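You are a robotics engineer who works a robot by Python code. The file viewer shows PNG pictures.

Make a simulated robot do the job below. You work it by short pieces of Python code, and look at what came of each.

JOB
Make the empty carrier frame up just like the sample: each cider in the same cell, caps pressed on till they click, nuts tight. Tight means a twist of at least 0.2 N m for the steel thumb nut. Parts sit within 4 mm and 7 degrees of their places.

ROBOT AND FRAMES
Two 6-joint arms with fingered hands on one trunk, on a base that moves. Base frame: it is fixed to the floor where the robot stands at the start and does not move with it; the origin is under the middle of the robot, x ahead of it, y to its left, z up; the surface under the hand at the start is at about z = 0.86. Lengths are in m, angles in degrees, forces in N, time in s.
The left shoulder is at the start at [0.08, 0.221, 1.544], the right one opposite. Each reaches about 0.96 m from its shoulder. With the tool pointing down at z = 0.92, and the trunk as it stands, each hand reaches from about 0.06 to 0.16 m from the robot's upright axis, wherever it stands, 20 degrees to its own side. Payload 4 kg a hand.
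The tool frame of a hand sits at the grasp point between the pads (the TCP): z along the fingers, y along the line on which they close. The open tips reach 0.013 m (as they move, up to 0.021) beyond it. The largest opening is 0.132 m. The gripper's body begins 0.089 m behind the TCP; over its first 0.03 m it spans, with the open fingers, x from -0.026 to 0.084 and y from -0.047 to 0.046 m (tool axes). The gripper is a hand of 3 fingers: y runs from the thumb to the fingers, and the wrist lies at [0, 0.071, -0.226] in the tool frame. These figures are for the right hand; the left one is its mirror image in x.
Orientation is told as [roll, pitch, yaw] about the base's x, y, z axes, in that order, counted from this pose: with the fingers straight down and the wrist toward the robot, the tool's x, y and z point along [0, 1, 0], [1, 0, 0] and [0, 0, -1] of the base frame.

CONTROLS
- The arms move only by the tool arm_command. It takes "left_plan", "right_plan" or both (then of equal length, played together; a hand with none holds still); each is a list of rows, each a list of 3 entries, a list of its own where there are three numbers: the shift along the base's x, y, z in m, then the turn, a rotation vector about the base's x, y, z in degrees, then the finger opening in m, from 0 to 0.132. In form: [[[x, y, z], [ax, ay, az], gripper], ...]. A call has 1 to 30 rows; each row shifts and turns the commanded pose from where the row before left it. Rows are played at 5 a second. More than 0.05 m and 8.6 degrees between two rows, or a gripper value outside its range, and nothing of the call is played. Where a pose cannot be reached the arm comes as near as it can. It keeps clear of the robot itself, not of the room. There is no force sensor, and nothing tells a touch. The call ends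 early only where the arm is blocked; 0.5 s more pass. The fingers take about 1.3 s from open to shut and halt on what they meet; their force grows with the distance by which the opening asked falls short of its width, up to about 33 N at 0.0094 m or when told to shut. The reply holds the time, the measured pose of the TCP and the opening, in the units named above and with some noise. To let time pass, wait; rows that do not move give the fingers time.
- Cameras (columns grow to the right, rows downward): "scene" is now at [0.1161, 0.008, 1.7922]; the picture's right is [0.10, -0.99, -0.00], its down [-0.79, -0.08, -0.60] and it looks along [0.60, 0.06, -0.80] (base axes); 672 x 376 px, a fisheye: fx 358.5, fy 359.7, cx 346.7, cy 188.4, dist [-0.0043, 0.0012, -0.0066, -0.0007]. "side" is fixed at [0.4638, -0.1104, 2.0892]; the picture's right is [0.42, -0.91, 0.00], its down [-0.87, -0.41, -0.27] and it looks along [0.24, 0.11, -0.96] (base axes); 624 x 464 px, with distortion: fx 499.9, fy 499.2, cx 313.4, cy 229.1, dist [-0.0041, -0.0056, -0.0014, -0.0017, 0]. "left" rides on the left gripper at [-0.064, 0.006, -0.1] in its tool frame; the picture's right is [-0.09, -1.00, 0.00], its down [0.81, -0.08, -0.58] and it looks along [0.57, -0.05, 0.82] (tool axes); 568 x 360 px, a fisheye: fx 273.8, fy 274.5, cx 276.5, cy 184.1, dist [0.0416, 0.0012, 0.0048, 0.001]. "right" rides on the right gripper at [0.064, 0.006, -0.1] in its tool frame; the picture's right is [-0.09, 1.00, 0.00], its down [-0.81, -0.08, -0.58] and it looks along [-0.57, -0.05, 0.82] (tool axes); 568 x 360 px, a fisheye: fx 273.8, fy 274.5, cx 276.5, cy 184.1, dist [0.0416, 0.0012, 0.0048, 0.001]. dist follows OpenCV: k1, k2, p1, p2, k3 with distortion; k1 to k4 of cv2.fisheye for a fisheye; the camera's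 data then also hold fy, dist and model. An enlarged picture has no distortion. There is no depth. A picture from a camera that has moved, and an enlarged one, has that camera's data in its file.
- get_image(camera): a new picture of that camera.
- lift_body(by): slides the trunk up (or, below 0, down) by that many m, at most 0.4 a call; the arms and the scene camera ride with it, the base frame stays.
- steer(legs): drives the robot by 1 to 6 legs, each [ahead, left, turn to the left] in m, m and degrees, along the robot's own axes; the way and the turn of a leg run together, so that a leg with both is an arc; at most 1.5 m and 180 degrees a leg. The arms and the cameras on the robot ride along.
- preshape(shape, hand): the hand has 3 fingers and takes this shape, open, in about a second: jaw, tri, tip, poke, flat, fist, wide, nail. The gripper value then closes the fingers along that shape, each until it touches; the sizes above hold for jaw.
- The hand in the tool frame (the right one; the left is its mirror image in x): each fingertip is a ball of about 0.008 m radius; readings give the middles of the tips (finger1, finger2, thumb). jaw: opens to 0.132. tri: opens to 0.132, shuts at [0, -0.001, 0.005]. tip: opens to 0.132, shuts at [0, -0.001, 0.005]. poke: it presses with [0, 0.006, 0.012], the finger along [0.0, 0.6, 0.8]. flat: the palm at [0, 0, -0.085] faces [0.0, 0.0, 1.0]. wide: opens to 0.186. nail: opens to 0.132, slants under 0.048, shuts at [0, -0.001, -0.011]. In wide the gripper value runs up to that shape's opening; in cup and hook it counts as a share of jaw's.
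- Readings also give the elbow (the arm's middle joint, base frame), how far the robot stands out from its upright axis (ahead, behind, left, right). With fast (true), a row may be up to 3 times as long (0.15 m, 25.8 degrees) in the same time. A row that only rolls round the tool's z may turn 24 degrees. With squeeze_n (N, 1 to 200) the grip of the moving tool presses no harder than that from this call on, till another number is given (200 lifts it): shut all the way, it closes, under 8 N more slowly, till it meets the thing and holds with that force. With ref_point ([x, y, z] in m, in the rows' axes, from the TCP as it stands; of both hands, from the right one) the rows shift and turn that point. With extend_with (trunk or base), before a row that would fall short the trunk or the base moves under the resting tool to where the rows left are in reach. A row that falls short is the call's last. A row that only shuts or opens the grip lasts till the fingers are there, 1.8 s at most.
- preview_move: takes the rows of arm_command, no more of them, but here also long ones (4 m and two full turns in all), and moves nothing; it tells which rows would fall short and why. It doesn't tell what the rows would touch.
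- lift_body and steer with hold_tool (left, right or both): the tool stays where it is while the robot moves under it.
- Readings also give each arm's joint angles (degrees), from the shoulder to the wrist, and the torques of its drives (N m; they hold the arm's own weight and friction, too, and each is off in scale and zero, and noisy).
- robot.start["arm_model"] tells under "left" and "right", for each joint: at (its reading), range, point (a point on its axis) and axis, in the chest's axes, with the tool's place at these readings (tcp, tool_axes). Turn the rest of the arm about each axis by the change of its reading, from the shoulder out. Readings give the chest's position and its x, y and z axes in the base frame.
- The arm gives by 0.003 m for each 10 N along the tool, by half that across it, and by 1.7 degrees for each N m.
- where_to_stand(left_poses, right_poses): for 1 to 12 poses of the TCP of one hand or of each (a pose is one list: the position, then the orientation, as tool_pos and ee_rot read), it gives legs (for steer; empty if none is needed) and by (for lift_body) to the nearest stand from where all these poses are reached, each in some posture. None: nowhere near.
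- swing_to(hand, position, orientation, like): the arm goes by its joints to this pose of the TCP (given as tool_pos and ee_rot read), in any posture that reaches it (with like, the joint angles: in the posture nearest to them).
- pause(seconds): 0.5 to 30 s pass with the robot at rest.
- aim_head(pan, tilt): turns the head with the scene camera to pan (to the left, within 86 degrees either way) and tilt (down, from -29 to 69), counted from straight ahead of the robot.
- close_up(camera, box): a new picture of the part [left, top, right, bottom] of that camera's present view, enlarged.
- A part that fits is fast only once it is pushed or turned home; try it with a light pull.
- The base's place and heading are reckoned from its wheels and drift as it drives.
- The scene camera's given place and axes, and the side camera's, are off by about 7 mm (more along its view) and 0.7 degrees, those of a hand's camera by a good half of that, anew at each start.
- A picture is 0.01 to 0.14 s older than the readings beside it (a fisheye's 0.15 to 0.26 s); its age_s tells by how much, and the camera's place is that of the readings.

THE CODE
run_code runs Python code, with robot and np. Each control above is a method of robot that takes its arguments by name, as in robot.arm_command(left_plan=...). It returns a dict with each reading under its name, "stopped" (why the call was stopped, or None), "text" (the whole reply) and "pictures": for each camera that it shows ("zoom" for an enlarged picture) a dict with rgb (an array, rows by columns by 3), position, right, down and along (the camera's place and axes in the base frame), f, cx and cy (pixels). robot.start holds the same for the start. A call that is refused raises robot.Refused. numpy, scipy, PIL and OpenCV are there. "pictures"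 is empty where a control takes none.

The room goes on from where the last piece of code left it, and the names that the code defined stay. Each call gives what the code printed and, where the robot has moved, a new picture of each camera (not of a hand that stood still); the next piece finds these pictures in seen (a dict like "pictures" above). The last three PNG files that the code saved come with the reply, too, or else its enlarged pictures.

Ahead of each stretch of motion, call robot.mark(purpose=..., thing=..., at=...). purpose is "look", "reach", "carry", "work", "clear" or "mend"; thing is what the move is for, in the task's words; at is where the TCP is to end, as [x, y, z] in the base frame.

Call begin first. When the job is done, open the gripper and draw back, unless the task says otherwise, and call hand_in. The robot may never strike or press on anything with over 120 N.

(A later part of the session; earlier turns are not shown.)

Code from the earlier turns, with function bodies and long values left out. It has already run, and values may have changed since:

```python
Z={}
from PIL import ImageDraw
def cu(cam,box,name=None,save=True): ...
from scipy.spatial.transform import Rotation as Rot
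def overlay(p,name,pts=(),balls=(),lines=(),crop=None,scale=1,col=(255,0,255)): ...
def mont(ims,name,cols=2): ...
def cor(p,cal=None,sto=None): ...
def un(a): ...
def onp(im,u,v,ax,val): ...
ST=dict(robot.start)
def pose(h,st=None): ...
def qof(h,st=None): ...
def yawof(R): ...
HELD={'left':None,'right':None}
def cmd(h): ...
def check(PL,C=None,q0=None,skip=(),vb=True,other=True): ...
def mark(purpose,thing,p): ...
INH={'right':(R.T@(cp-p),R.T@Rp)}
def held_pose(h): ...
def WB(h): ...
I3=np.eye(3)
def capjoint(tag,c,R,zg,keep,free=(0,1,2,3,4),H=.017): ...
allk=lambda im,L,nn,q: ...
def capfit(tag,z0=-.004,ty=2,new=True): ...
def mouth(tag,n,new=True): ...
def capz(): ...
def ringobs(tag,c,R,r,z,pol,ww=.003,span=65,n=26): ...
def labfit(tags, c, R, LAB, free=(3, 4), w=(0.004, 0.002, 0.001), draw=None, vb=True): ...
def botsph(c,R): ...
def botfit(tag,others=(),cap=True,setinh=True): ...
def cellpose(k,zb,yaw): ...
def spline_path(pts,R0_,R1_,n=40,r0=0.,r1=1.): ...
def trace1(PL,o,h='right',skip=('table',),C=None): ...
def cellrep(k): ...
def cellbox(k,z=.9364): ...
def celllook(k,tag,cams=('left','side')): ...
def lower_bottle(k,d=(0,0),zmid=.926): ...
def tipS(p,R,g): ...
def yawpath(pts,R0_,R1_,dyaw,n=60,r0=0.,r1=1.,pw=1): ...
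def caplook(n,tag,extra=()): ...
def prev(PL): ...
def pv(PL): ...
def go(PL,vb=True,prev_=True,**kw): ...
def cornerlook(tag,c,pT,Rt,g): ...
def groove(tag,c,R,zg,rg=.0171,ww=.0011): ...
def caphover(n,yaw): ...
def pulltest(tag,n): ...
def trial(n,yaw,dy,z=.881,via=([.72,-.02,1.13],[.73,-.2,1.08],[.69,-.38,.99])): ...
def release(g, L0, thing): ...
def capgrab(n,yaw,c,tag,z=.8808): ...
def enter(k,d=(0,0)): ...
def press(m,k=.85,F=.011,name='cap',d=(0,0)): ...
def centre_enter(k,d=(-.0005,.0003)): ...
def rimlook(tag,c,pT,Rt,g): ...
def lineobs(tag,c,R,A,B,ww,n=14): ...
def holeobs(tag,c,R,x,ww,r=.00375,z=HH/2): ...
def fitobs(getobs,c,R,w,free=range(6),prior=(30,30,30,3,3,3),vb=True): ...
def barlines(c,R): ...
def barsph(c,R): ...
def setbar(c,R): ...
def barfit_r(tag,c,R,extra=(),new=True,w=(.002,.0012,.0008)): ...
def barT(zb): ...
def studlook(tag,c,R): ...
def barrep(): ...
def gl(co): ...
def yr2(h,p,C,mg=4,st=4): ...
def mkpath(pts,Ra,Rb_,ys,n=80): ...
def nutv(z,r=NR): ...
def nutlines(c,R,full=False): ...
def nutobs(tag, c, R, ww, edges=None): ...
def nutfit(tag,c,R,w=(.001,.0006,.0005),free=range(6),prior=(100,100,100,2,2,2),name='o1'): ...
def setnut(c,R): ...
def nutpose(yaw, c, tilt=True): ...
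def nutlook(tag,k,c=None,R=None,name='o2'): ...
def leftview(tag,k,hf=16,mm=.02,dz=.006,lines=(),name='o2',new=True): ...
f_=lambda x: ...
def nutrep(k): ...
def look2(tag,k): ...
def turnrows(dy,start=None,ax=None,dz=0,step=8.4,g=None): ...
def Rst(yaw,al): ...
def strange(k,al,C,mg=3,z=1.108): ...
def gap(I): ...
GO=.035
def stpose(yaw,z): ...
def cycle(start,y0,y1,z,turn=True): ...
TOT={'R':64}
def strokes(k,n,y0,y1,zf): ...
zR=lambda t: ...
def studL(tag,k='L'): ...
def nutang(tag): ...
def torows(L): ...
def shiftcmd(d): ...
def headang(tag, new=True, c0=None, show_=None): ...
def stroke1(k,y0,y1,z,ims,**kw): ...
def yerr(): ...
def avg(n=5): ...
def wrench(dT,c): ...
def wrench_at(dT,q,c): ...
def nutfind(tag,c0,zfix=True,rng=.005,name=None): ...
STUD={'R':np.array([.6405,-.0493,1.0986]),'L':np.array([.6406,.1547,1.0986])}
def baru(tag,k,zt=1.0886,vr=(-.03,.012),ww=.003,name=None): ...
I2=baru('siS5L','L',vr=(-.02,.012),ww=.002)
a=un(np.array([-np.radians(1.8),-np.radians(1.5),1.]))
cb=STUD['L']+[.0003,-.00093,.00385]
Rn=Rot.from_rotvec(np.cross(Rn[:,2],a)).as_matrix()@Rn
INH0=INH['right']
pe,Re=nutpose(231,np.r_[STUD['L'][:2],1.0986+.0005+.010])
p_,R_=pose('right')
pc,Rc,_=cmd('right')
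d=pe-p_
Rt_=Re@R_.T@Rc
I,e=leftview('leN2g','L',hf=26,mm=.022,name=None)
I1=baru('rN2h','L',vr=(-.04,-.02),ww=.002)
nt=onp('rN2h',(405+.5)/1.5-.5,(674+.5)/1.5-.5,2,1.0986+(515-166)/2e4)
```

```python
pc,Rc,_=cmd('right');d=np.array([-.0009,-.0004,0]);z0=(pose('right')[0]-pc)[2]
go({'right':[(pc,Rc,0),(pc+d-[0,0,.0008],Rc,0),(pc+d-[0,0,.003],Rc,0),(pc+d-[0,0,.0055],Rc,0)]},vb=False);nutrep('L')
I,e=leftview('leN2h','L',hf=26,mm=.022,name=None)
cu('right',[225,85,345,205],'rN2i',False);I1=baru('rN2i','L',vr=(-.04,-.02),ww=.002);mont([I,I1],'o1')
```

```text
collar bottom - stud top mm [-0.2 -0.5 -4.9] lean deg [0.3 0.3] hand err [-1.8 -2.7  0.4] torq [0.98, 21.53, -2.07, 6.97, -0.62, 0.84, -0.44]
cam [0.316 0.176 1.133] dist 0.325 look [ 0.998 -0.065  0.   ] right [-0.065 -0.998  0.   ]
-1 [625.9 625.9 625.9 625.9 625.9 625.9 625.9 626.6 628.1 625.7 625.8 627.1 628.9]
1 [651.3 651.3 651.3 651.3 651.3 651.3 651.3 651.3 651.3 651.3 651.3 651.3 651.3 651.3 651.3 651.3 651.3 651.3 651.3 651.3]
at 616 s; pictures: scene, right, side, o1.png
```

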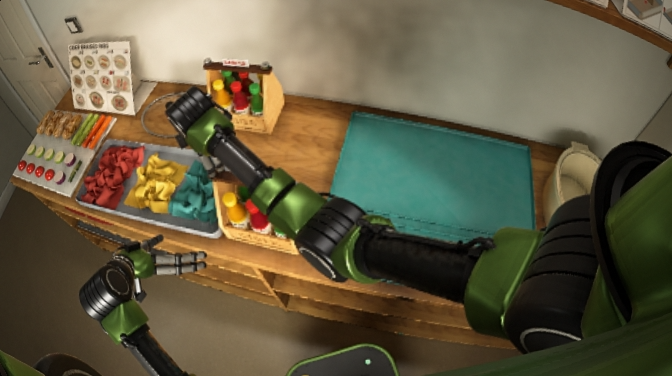

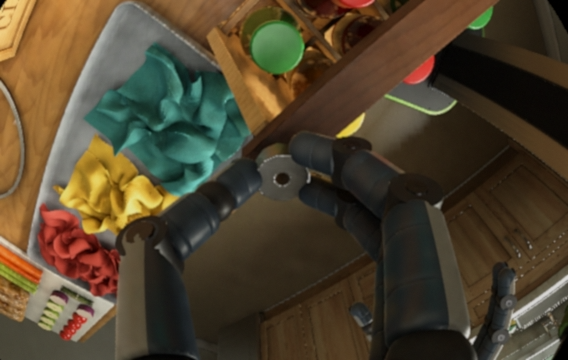

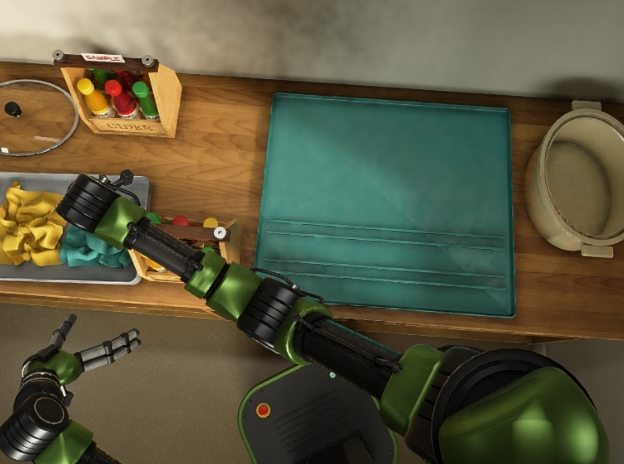

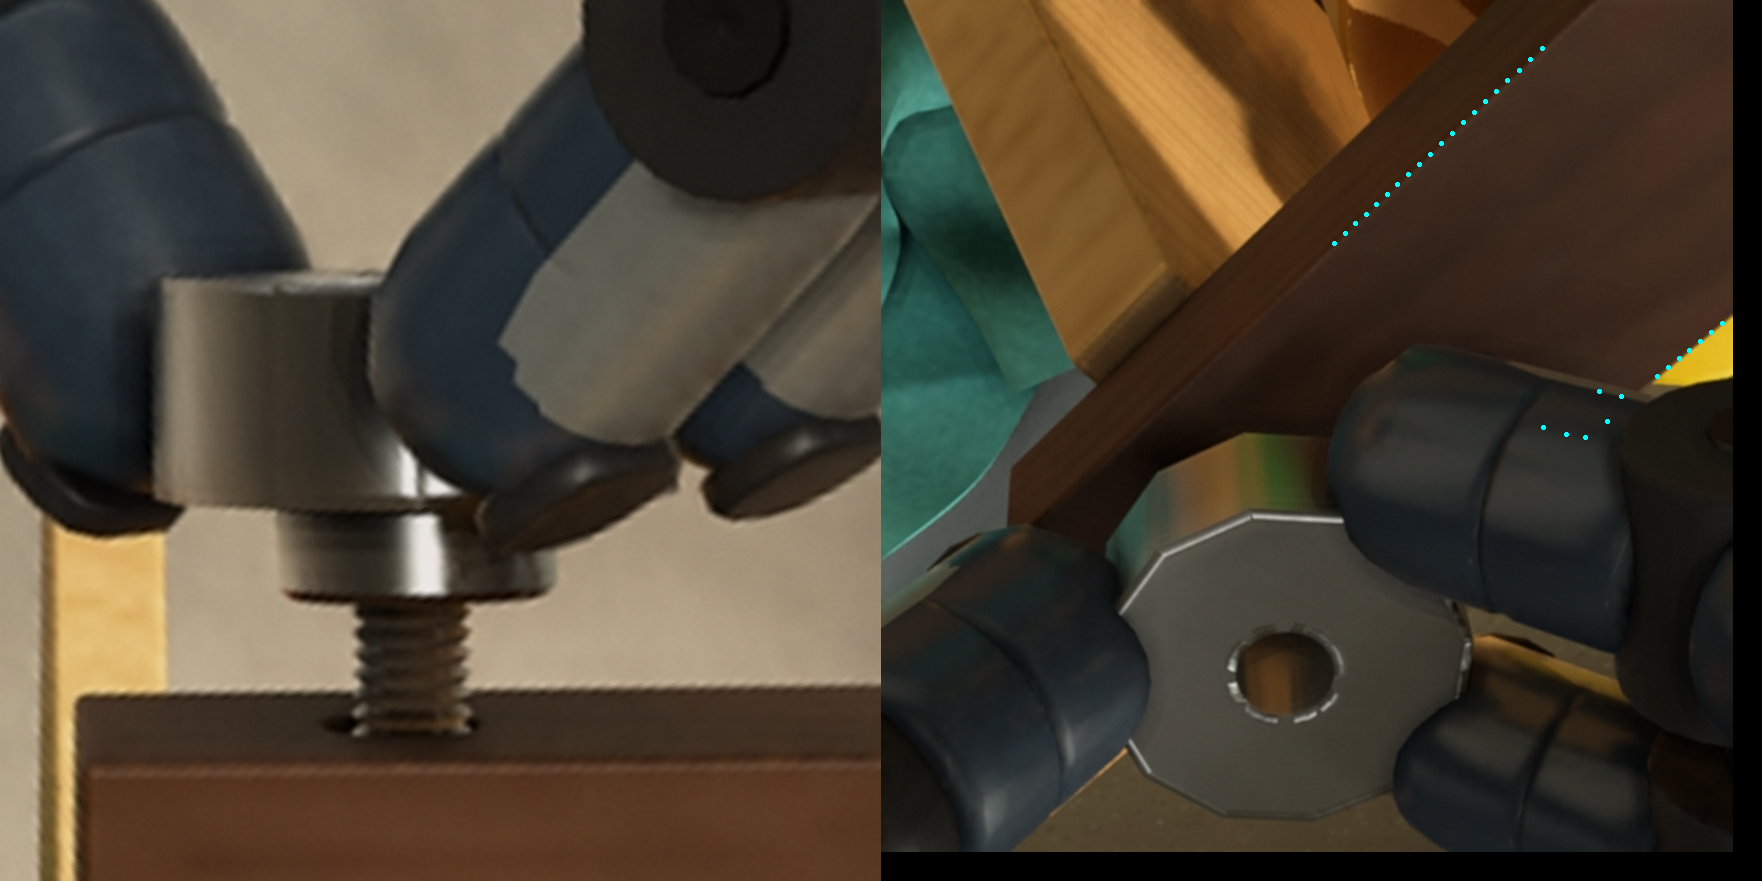

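```python
INH['right']=(np.array([-.0005,.0005,.0065]),INH['right'][1]);HELD['right']=None
pc,Rc,_=cmd('right');L0=[(pc,Rc,0),(pc-[0,0,.002],Rc,0),(pc-[0,0,.0037],Rc,0)]
for dy in(88,92,96,100):
    L1=turnrows(-dy,start=L0[-1]);o=check({'right':L0+L1[1:]},skip=('table','wallL','handle'),vb=False);print(dy,o['right']['mg'],o['right']['q'].round(0),o['right']['cl'],o['aa'][0])
L1=turnrows(-92,start=L0[-1],dz=-.0002);print(pv({'right':L0+L1[1:]}))
```

```text
88 (6.4, 0.5, 'j5') [ -38.   53.   41.  -36. -102.  -79.] (0.0568, 'BL', 7, 2.0) 0.1575258507439481
92 (6.4, 0.5, 'j5') [ -38.   55.   39.  -35. -103.  -75.] (0.0568, 'BL', 7, 2.0) 0.15750881438524433
96 (6.4, 0.5, 'j5') [ -38.   56.   36.  -34. -105.  -71.] (0.0568, 'BL', 7, 2.0) 0.1575258507439481
100 (6.4, 0.5, 'j5') [ -38.   57.   33.  -33. -106.  -67.] (0.0568, 'BL', 7, 2.0) 0.1575089853995695
True
at 616 s; pictures: scene, side
```

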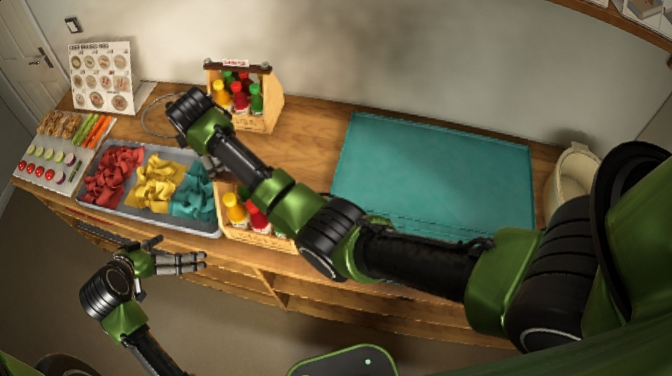

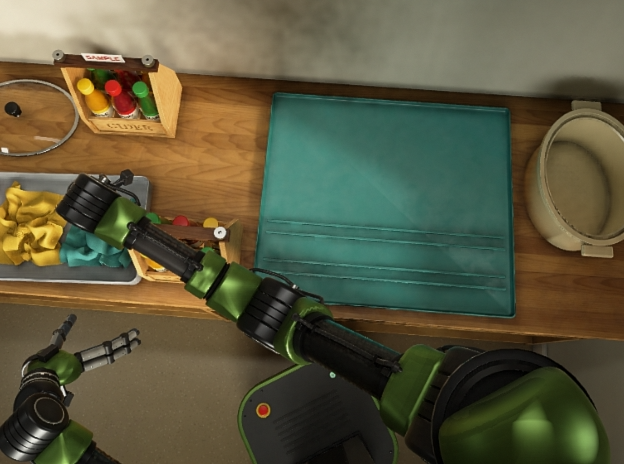

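```python
go({'right':L0},vb=False);nutrep('L');Ia=leftview('leN2i','L',hf=26,mm=.022,name=None)[0]
mark('work','steel thumb nut',cmd('right')[0])
go({'right':turnrows(-92,dz=-.0002)});TOT['L']=92;nutrep('L');print(ST['right_fingertips'])
Ib=leftview('leN2j','L',hf=26,mm=.022,name=None)[0];mont([Ia,Ib],'o1');ims=[];headang('hA',show_=ims);ims[0].save('o2.png')
```

```text
collar bottom - stud top mm [-1.4 -0.6 -5.5] lean deg [ 0.1 -0.1] hand err [-1.8 -1.3  3. ] torq [1.36, 20.84, -0.44, 6.5, -0.58, 0.67, -0.4]
cam [0.316 0.175 1.134] dist 0.326 look [ 0.998 -0.062  0.   ] right [-0.062 -0.998  0.   ]
right p [0.6378 0.1526 1.1083] yaw 139.4 z [-0.034  0.056 -0.998] err mm [-3.5 -1.7  1.9] deg [-0.  -0.2  0.6] g 0.0178 q [ -38.    53.4   41.3  -35.7 -104.2  -76.2]
collar bottom - stud top mm [-3.  -1.1 -6.8] lean deg [-0.2  0.2] hand err [-3.5 -1.7  1.9] torq [2.52, 21.32, -1.71, 5.98, -1.08, 0.48, 0.25]
[[0.0121, 0.0127, 0.0051], [-0.0121, 0.0145, 0.0035], [0.0001, -0.0168, 0.0035]]
cam [0.316 0.175 1.134] dist 0.326 look [ 0.998 -0.063  0.   ] right [-0.063 -0.998  0.   ]
hA head 12.4 hand 139.4 in hand 23.0 top in tool [ 0.8  1.1 -2.5] torq [2.52, 21.32, -1.71, 5.98, -1.08, 0.48, 0.25] tips [[0.0121, 0.0127, 0.0051], [-0.0121, 0.0145, 0.0035], [0.0001, -0.0168, 0.0035]]
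at 619 s; pictures: scene, right, side, o1.png, o2.png
```

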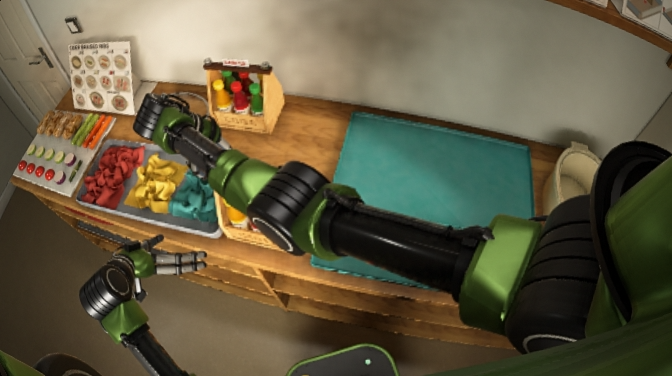

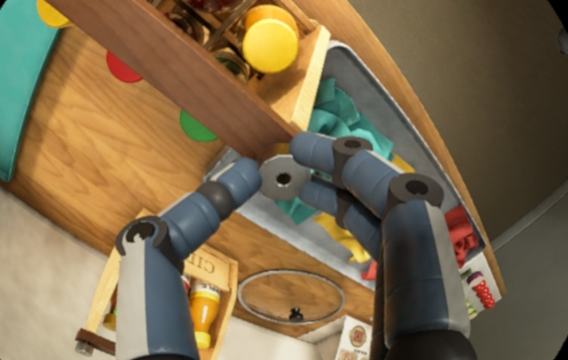

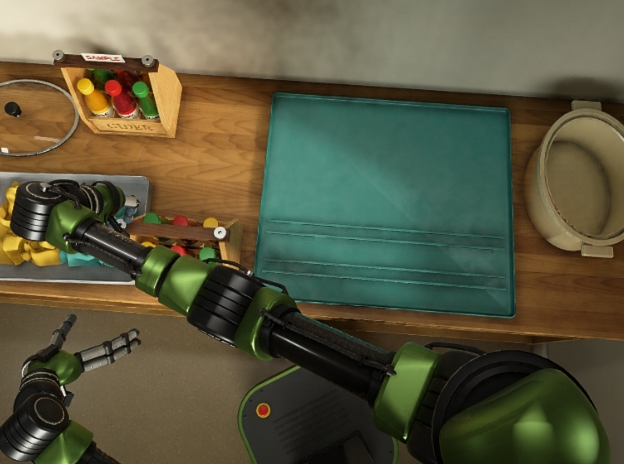

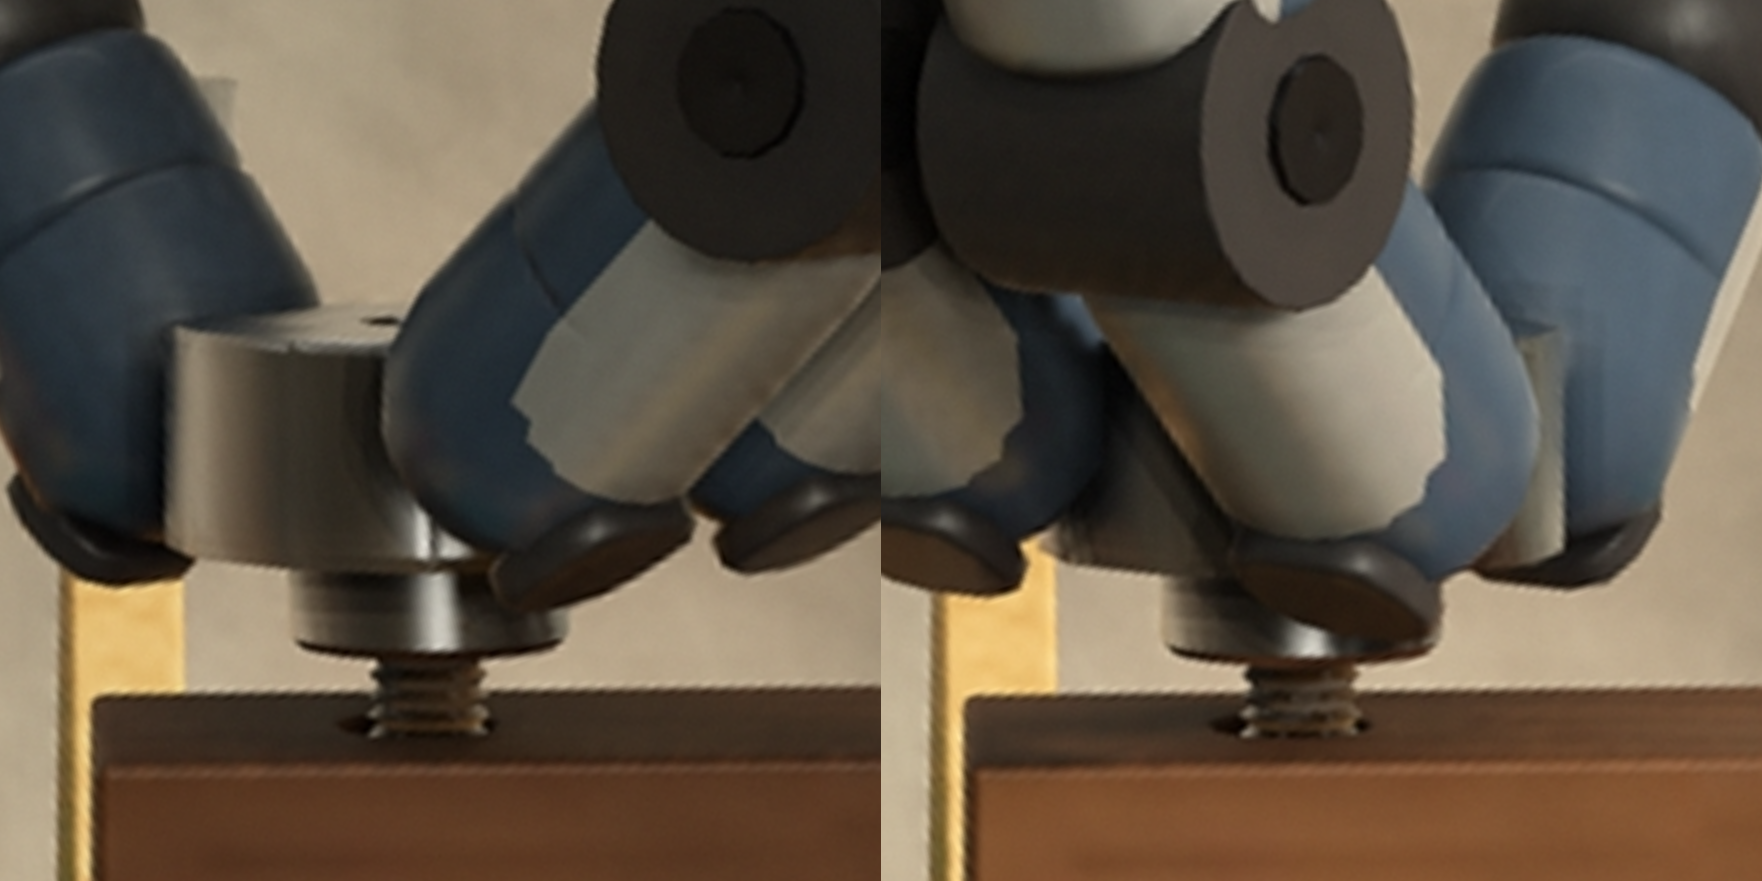

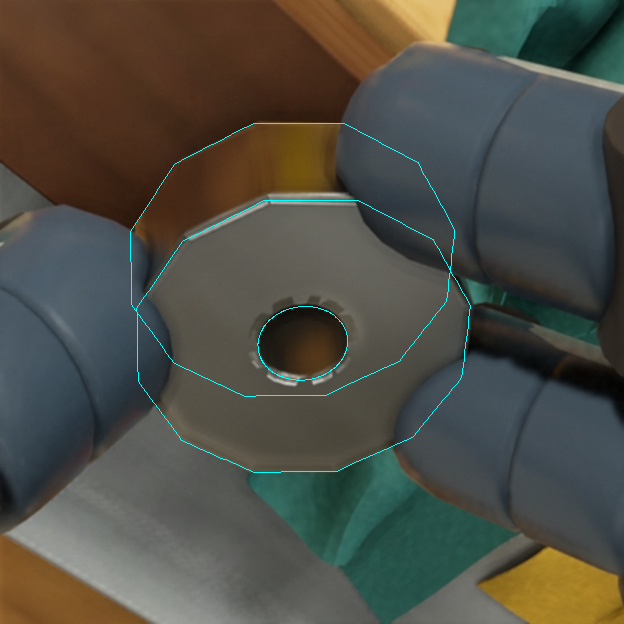

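```python
pc,Rc,_=cmd('right');AX=(pc+Rc@INH['right'][0])[:2]+[-.0008,.0006];print('axis cmd - stud',(AX-STUD['L'][:2])*1000)
zL=lambda t:1.1077-.0027*min(1,t/1440)
def cycle(start,y0,y1,z,turn=True):
    p,R,_=start;L=[(p,R,GO)];back=(y0-yawof(R))%360;tilt=np.degrees(np.arccos(-R[2,2]));last=8. if tilt<1 else 6.5
    roll=back-last;n=int(np.ceil(roll/23.))
    for i in range(1,n+1): L.append((p,R@Rot.from_rotvec([0,0,-np.radians(roll*i/n)]).as_matrix(),GO))
    L.append((*stpose(y0,z),GO));L.append((*stpose(y0,z),0))
    if turn:
        n=int(np.ceil((y0-y1)/8.5))
        L+=[(*stpose(y0+(y1-y0)*i/n,z-.001*(y0-y1)/360*i/n),0) for i in range(1,n+1)]
    return L
L=[cmd('right')]+cycle(cmd('right'),232,139,zL(92));m=max(i for i,x in enumerate(L) if x[2]>0)+1
o=check({'right':L},skip=('table','wallL'))
if pv({'right':L}) and o['right']['mg'][0]>3:
    go({'right':L[:m+1]},prev_=False,squeeze_n=12);ims=[];headang('hA',show_=ims);yerr()
    ims.append(leftview('leN2k','L',hf=26,mm=.022,name=None)[0].resize((624,624)));mont(ims,'o1')
```

```text
axis cmd - stud [-0.4027  1.2895]
right rows 18 margin (5.6, 6.0, 'j5') clear (0.0037, 'handle', 7, 5.0) maxstep 24 q [ -39.   59.   29.  -38. -102.  -73.]
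arm-arm [ 0.151  3.    35.    14.   ]
right p [0.6398 0.1553 1.1079] yaw -127.7 z [-0.002 -0.004 -1.   ] err mm [-1.2 -1.6  0.4] deg [-0.2  0.1  0.3] g 0.0188 q [ -34.7   36.5   71.9   -9.   -69.5 -166.8]
hA head 11.7 hand 232.3 in hand 19.4 top in tool [ 1.1  1.8 -3. ] torq [-0.28, 20.34, -1.3, 8.04, -0.23, 0.57, -0.14] tips [[0.0121, 0.0149, 0.0048], [-0.0118, 0.0173, 0.0052], [0.0001, -0.0168, 0.0035]]
   err [-1.2 -1.6  0.4] [-0.21  0.11  0.32] reading [-0.28 20.34 -1.3   8.04 -0.23  0.57 -0.14]
cam [0.316 0.176 1.133] dist 0.325 look [ 0.998 -0.065  0.   ] right [-0.065 -0.998  0.   ]
at 623 s; pictures: scene, right, side, o1.png
```

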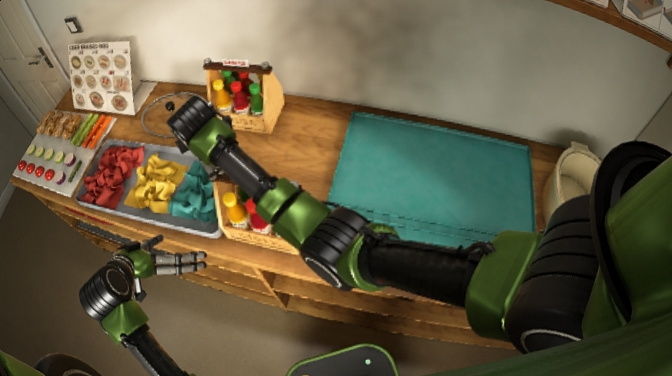

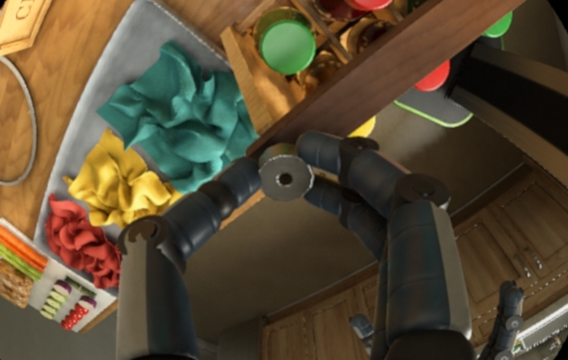

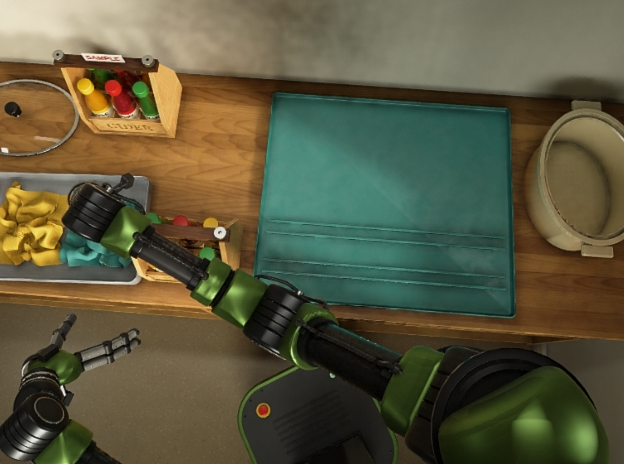

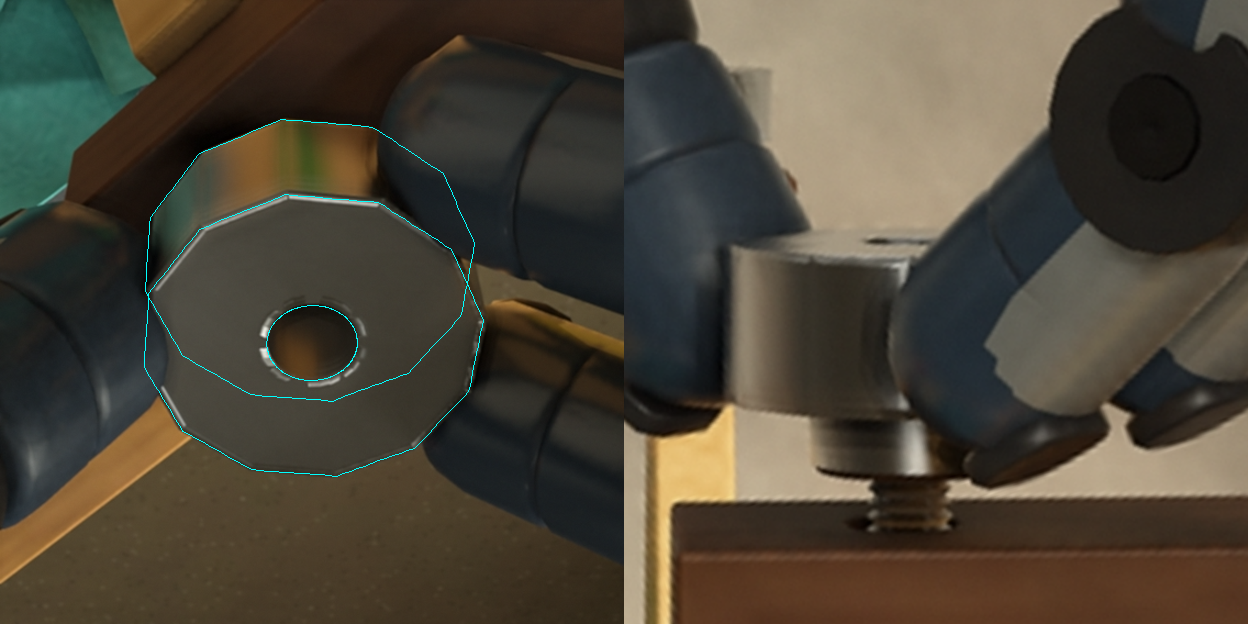

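```python
go({'right':L[m:]},vb=False,prev_=False);TOT['L']+=93
def strokesL(n):
    for j in range(n):
        go({'right':[cmd('right')]+cycle(cmd('right'),232,139,zL(TOT['L']))},vb=False,prev_=False);TOT['L']+=93
    ims=[];headang('hA',show_=ims);yerr();print(TOT)
    ims.append(leftview('leN2l','L',hf=26,mm=.022,name=None)[0].resize((624,624)));ims.append(leftview('leN2l','L',mm=.012,dz=-.006,name=None,new=False)[0].resize((624,624)));mont(ims,'o1',3)
strokesL(5)
```

```text
hA head 14.9 hand 139.5 in hand 25.4 top in tool [ 0.8  2.3 -2.6] torq [0.31, 26.52, -1.69, 7.46, -0.62, 0.51, 0.22] tips [[0.0114, 0.0153, 0.005], [-0.0116, 0.0165, 0.0055], [0.0001, -0.0156, 0.0031]]
   err [-2.4 -4.2  1.6] [ 0.09 -0.1   0.48] reading [ 0.31 26.52 -1.69  7.46 -0.62  0.51  0.22]
{'R': 1672, 'L': 650}
cam [0.316 0.176 1.133] dist 0.325 look [ 0.998 -0.065  0.   ] right [-0.065 -0.998  0.   ]
cam [0.316 0.176 1.133] dist 0.325 look [ 0.998 -0.065  0.   ] right [-0.065 -0.998  0.   ]
at 655 s; pictures: scene, right, side, o1.png
```

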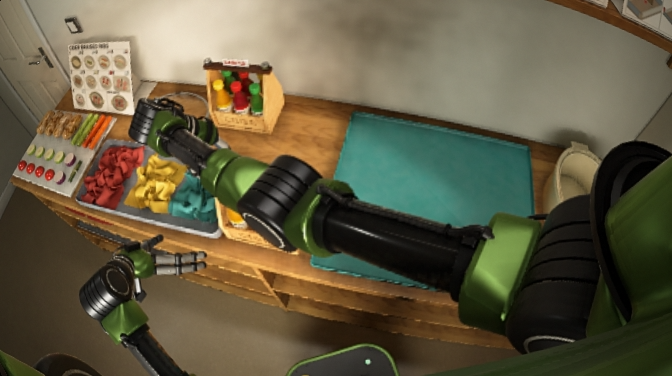

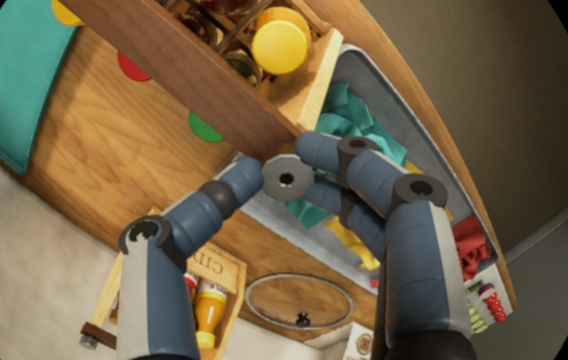

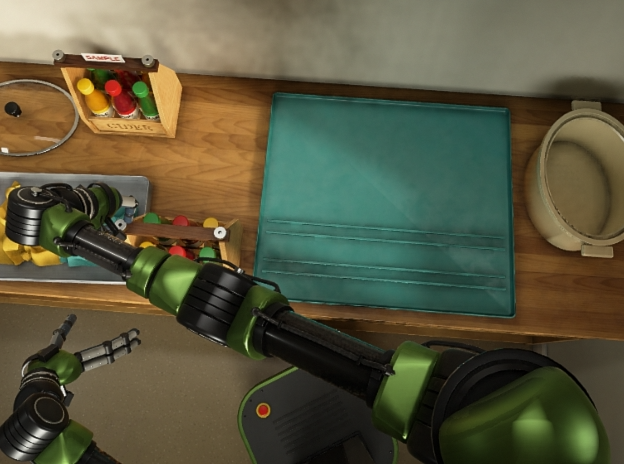

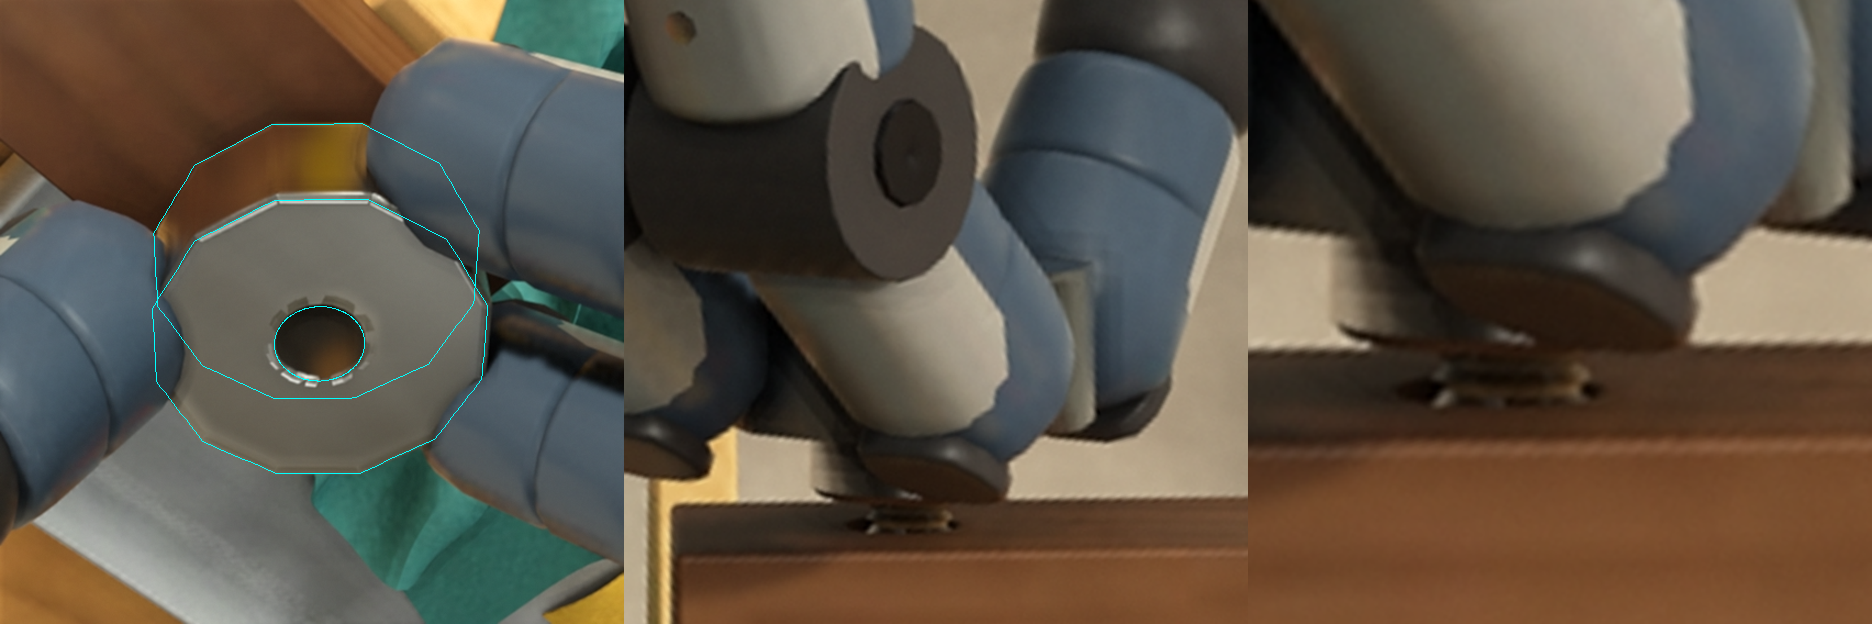

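```python
strokesL(8)
```

```text
hA head 16.6 hand 140.0 in hand 26.7 top in tool [ 0.9  2.8 -2.4] torq [-0.24, 25.6, -1.12, 8.62, -0.79, 0.65, 0.16] tips [[0.0123, 0.015, 0.0043], [-0.0117, 0.0173, 0.0045], [-0.0003, -0.0163, 0.0039]]
   err [-1.7 -3.4  0.2] [ 0.04 -0.11  0.95] reading [-0.24 25.6  -1.12  8.62 -0.79  0.65  0.16]
{'R': 1672, 'L': 1394}
cam [0.316 0.176 1.134] dist 0.325 look [ 0.998 -0.066  0.   ] right [-0.066 -0.998  0.   ]
cam [0.316 0.176 1.134] dist 0.325 look [ 0.998 -0.066  0.   ] right [-0.066 -0.998  0.   ]
at 704 s; pictures: scene, side, o1.png
```

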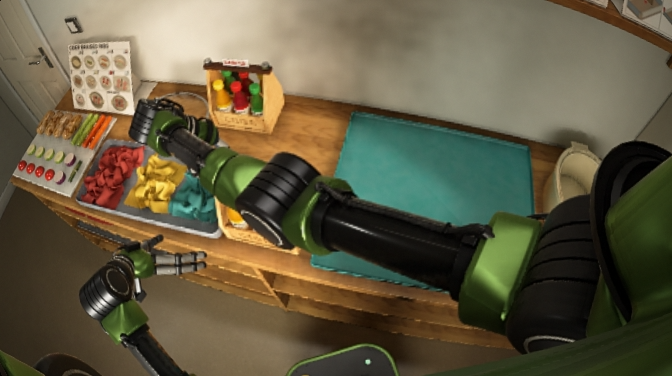

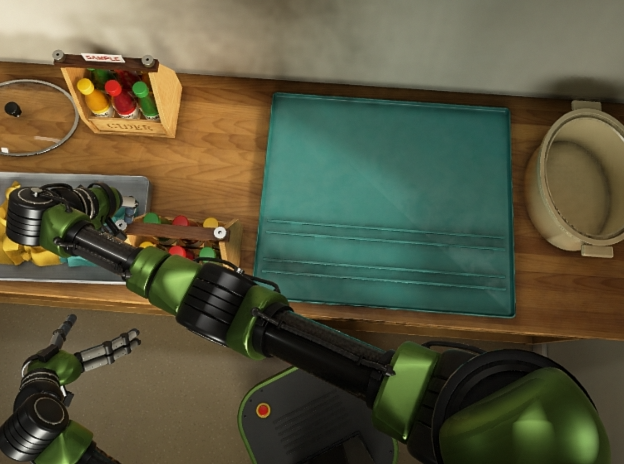

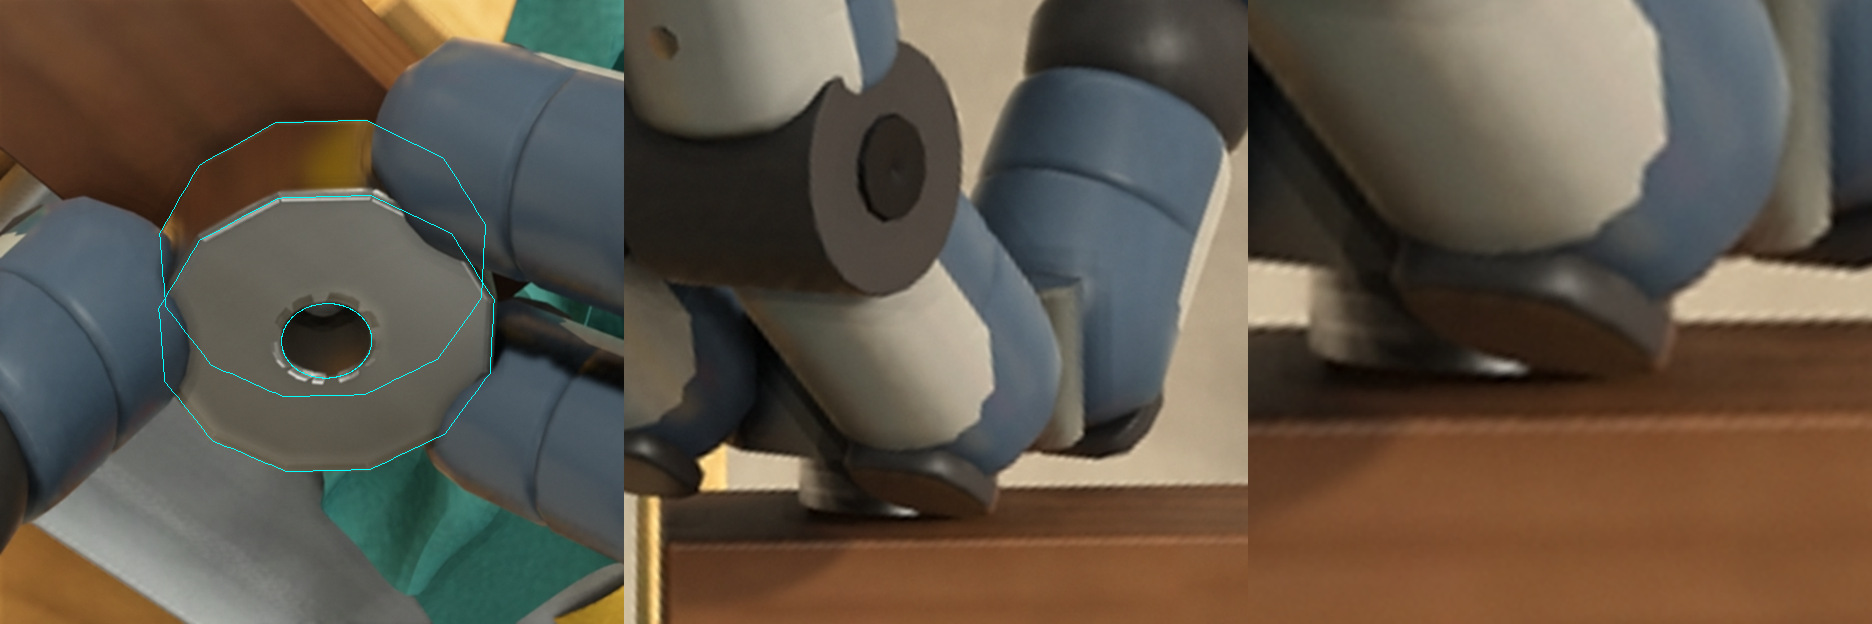

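```python
ims=[];s=stroke1('L',232,139,1.1051,ims,squeeze_n=20)
ims.append(leftview('leN2m','L',hf=26,mm=.012,dz=-.006,name=None)[0].resize((624,624)));mont(ims,'o1',3);print(TOT)
```

```text
hA head 15.7 hand 233.0 in hand 22.7 top in tool [ 1.1  2.5 -2. ] torq [0.23, 20.16, -0.84, 7.74, -0.12, 0.38, -0.2] tips [[0.0123, 0.015, 0.0043], [-0.0113, 0.0169, 0.0057], [-0.0003, -0.0163, 0.0039]]
hB head 13.8 hand 140.0 in hand 23.8 top in tool [ 1.   2.8 -2.3] torq [-1.27, 24.61, -0.84, 7.64, -0.52, 0.55, 0.05] tips [[0.0123, 0.015, 0.0043], [-0.0119, 0.0169, 0.0051], [0.0, -0.0151, 0.0038]]
slip mod 30: 1.1 err [-0.2 -2.1  0.6] [ 0.03 -0.01  1.02]
cam [0.316 0.176 1.134] dist 0.325 look [ 0.998 -0.066  0.   ] right [-0.066 -0.998  0.   ]
{'R': 1672, 'L': 1487}
at 711 s; pictures: scene, side, o1.png
```

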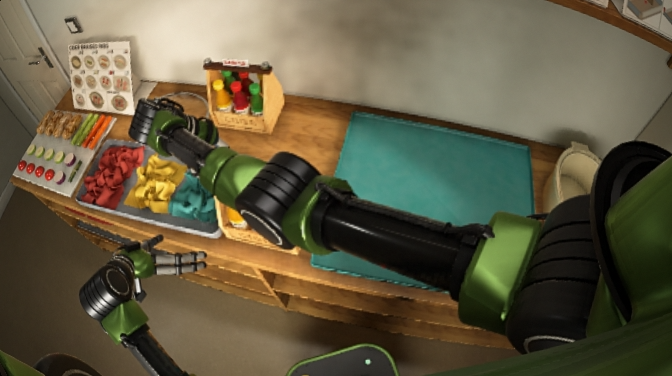

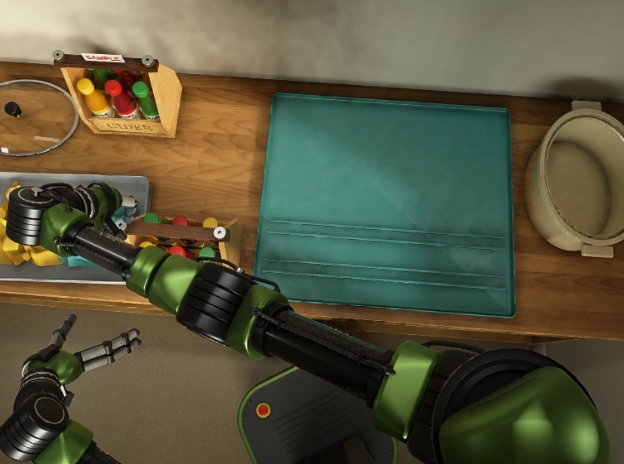

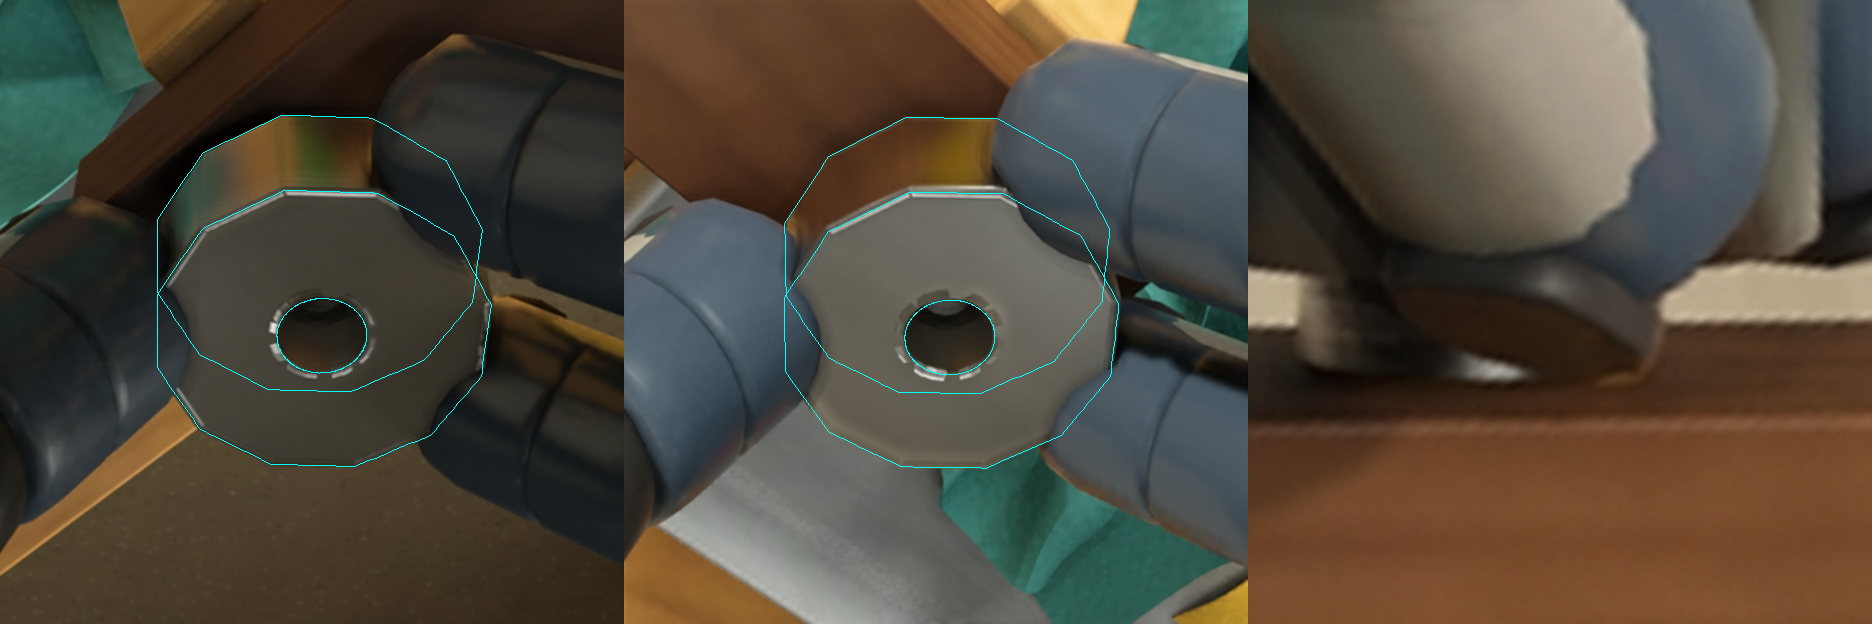

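```python
ims=[]
L=[cmd('right')]+cycle(cmd('right'),232,139,1.1051);m=max(i for i,x in enumerate(L) if x[2]>0)+1
go({'right':L[:m+1]},prev_=False,vb=False,squeeze_n=28);a0=headang('hA',show_=ims);yerr()
LOG=[(232,np.array(ST['right_joint torques']),qof('right'))];i=m
for n in(4,3,2,2):
    go({'right':L[i:i+n+1]},prev_=False,vb=False);i+=n;a=headang('hB',show_=ims);yerr();lag=(a-a0+8)%30-8;LOG.append((yawof(L[i][1])%360,np.array(ST['right_joint torques']),qof('right')));print('lag %.1f'%lag)
    if lag>6: break
mont(ims[-3:],'o1',3);print(i-m,'rows done')
```

```text
hA head 13.7 hand 233.0 in hand 20.7 top in tool [ 1.2  1.6 -2. ] torq [-0.82, 20.97, -0.51, 7.57, -0.27, 0.46, -0.25] tips [[0.0129, 0.0149, 0.0049], [-0.0124, 0.0157, 0.0051], [-0.0001, -0.0163, 0.0026]]
   err [-0.6 -1.8  2. ] [-0.12  0.07  1.01] reading [-0.82 20.97 -0.51  7.57 -0.27  0.46 -0.25]
hB head 12.6 hand 199.5 in hand 23.1 top in tool [-2.7  1.6  3.5] torq [-0.65, 21.14, -0.94, 7.48, -0.69, -0.08, -0.35] tips [[0.0123, 0.0129, 0.0036], [-0.0124, 0.0157, 0.0051], [-0.0001, -0.0163, 0.0026]]
   err [-0.6 -0.8  0.5] [0.17 0.23 1.34] reading [-0.65 21.14 -0.94  7.48 -0.69 -0.08 -0.35]
lag 2.4
hB head 19.2 hand 174.5 in hand 24.8 top in tool [-3.   1.8  4.1] torq [0.05, 23.4, -0.33, 8.35, -0.82, 0.25, -0.17] tips [[0.0123, 0.0129, 0.0036], [-0.0124, 0.0157, 0.0051], [-0.0001, -0.0163, 0.0026]]
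   err [-0.6 -2.4  0.6] [0.13 0.34 1.66] reading [ 0.05 23.4  -0.33  8.35 -0.82  0.25 -0.17]
lag 4.1
hB head 5.3 hand 157.5 in hand 27.8 top in tool [-1.7  1.7  1.4] torq [0.95, 25.39, -1.0, 8.58, -0.79, 0.16, 0.21] tips [[0.0123, 0.0129, 0.0036], [-0.0124, 0.0157, 0.0051], [-0.0001, -0.0163, 0.0026]]
   err [-1.2 -2.7  0.6] [0.03 0.1  1.62] reading [ 0.95 25.39 -1.    8.58 -0.79  0.16  0.21]
lag 7.1
9 rows done
at 719 s; pictures: scene, right, side, o1.png
```

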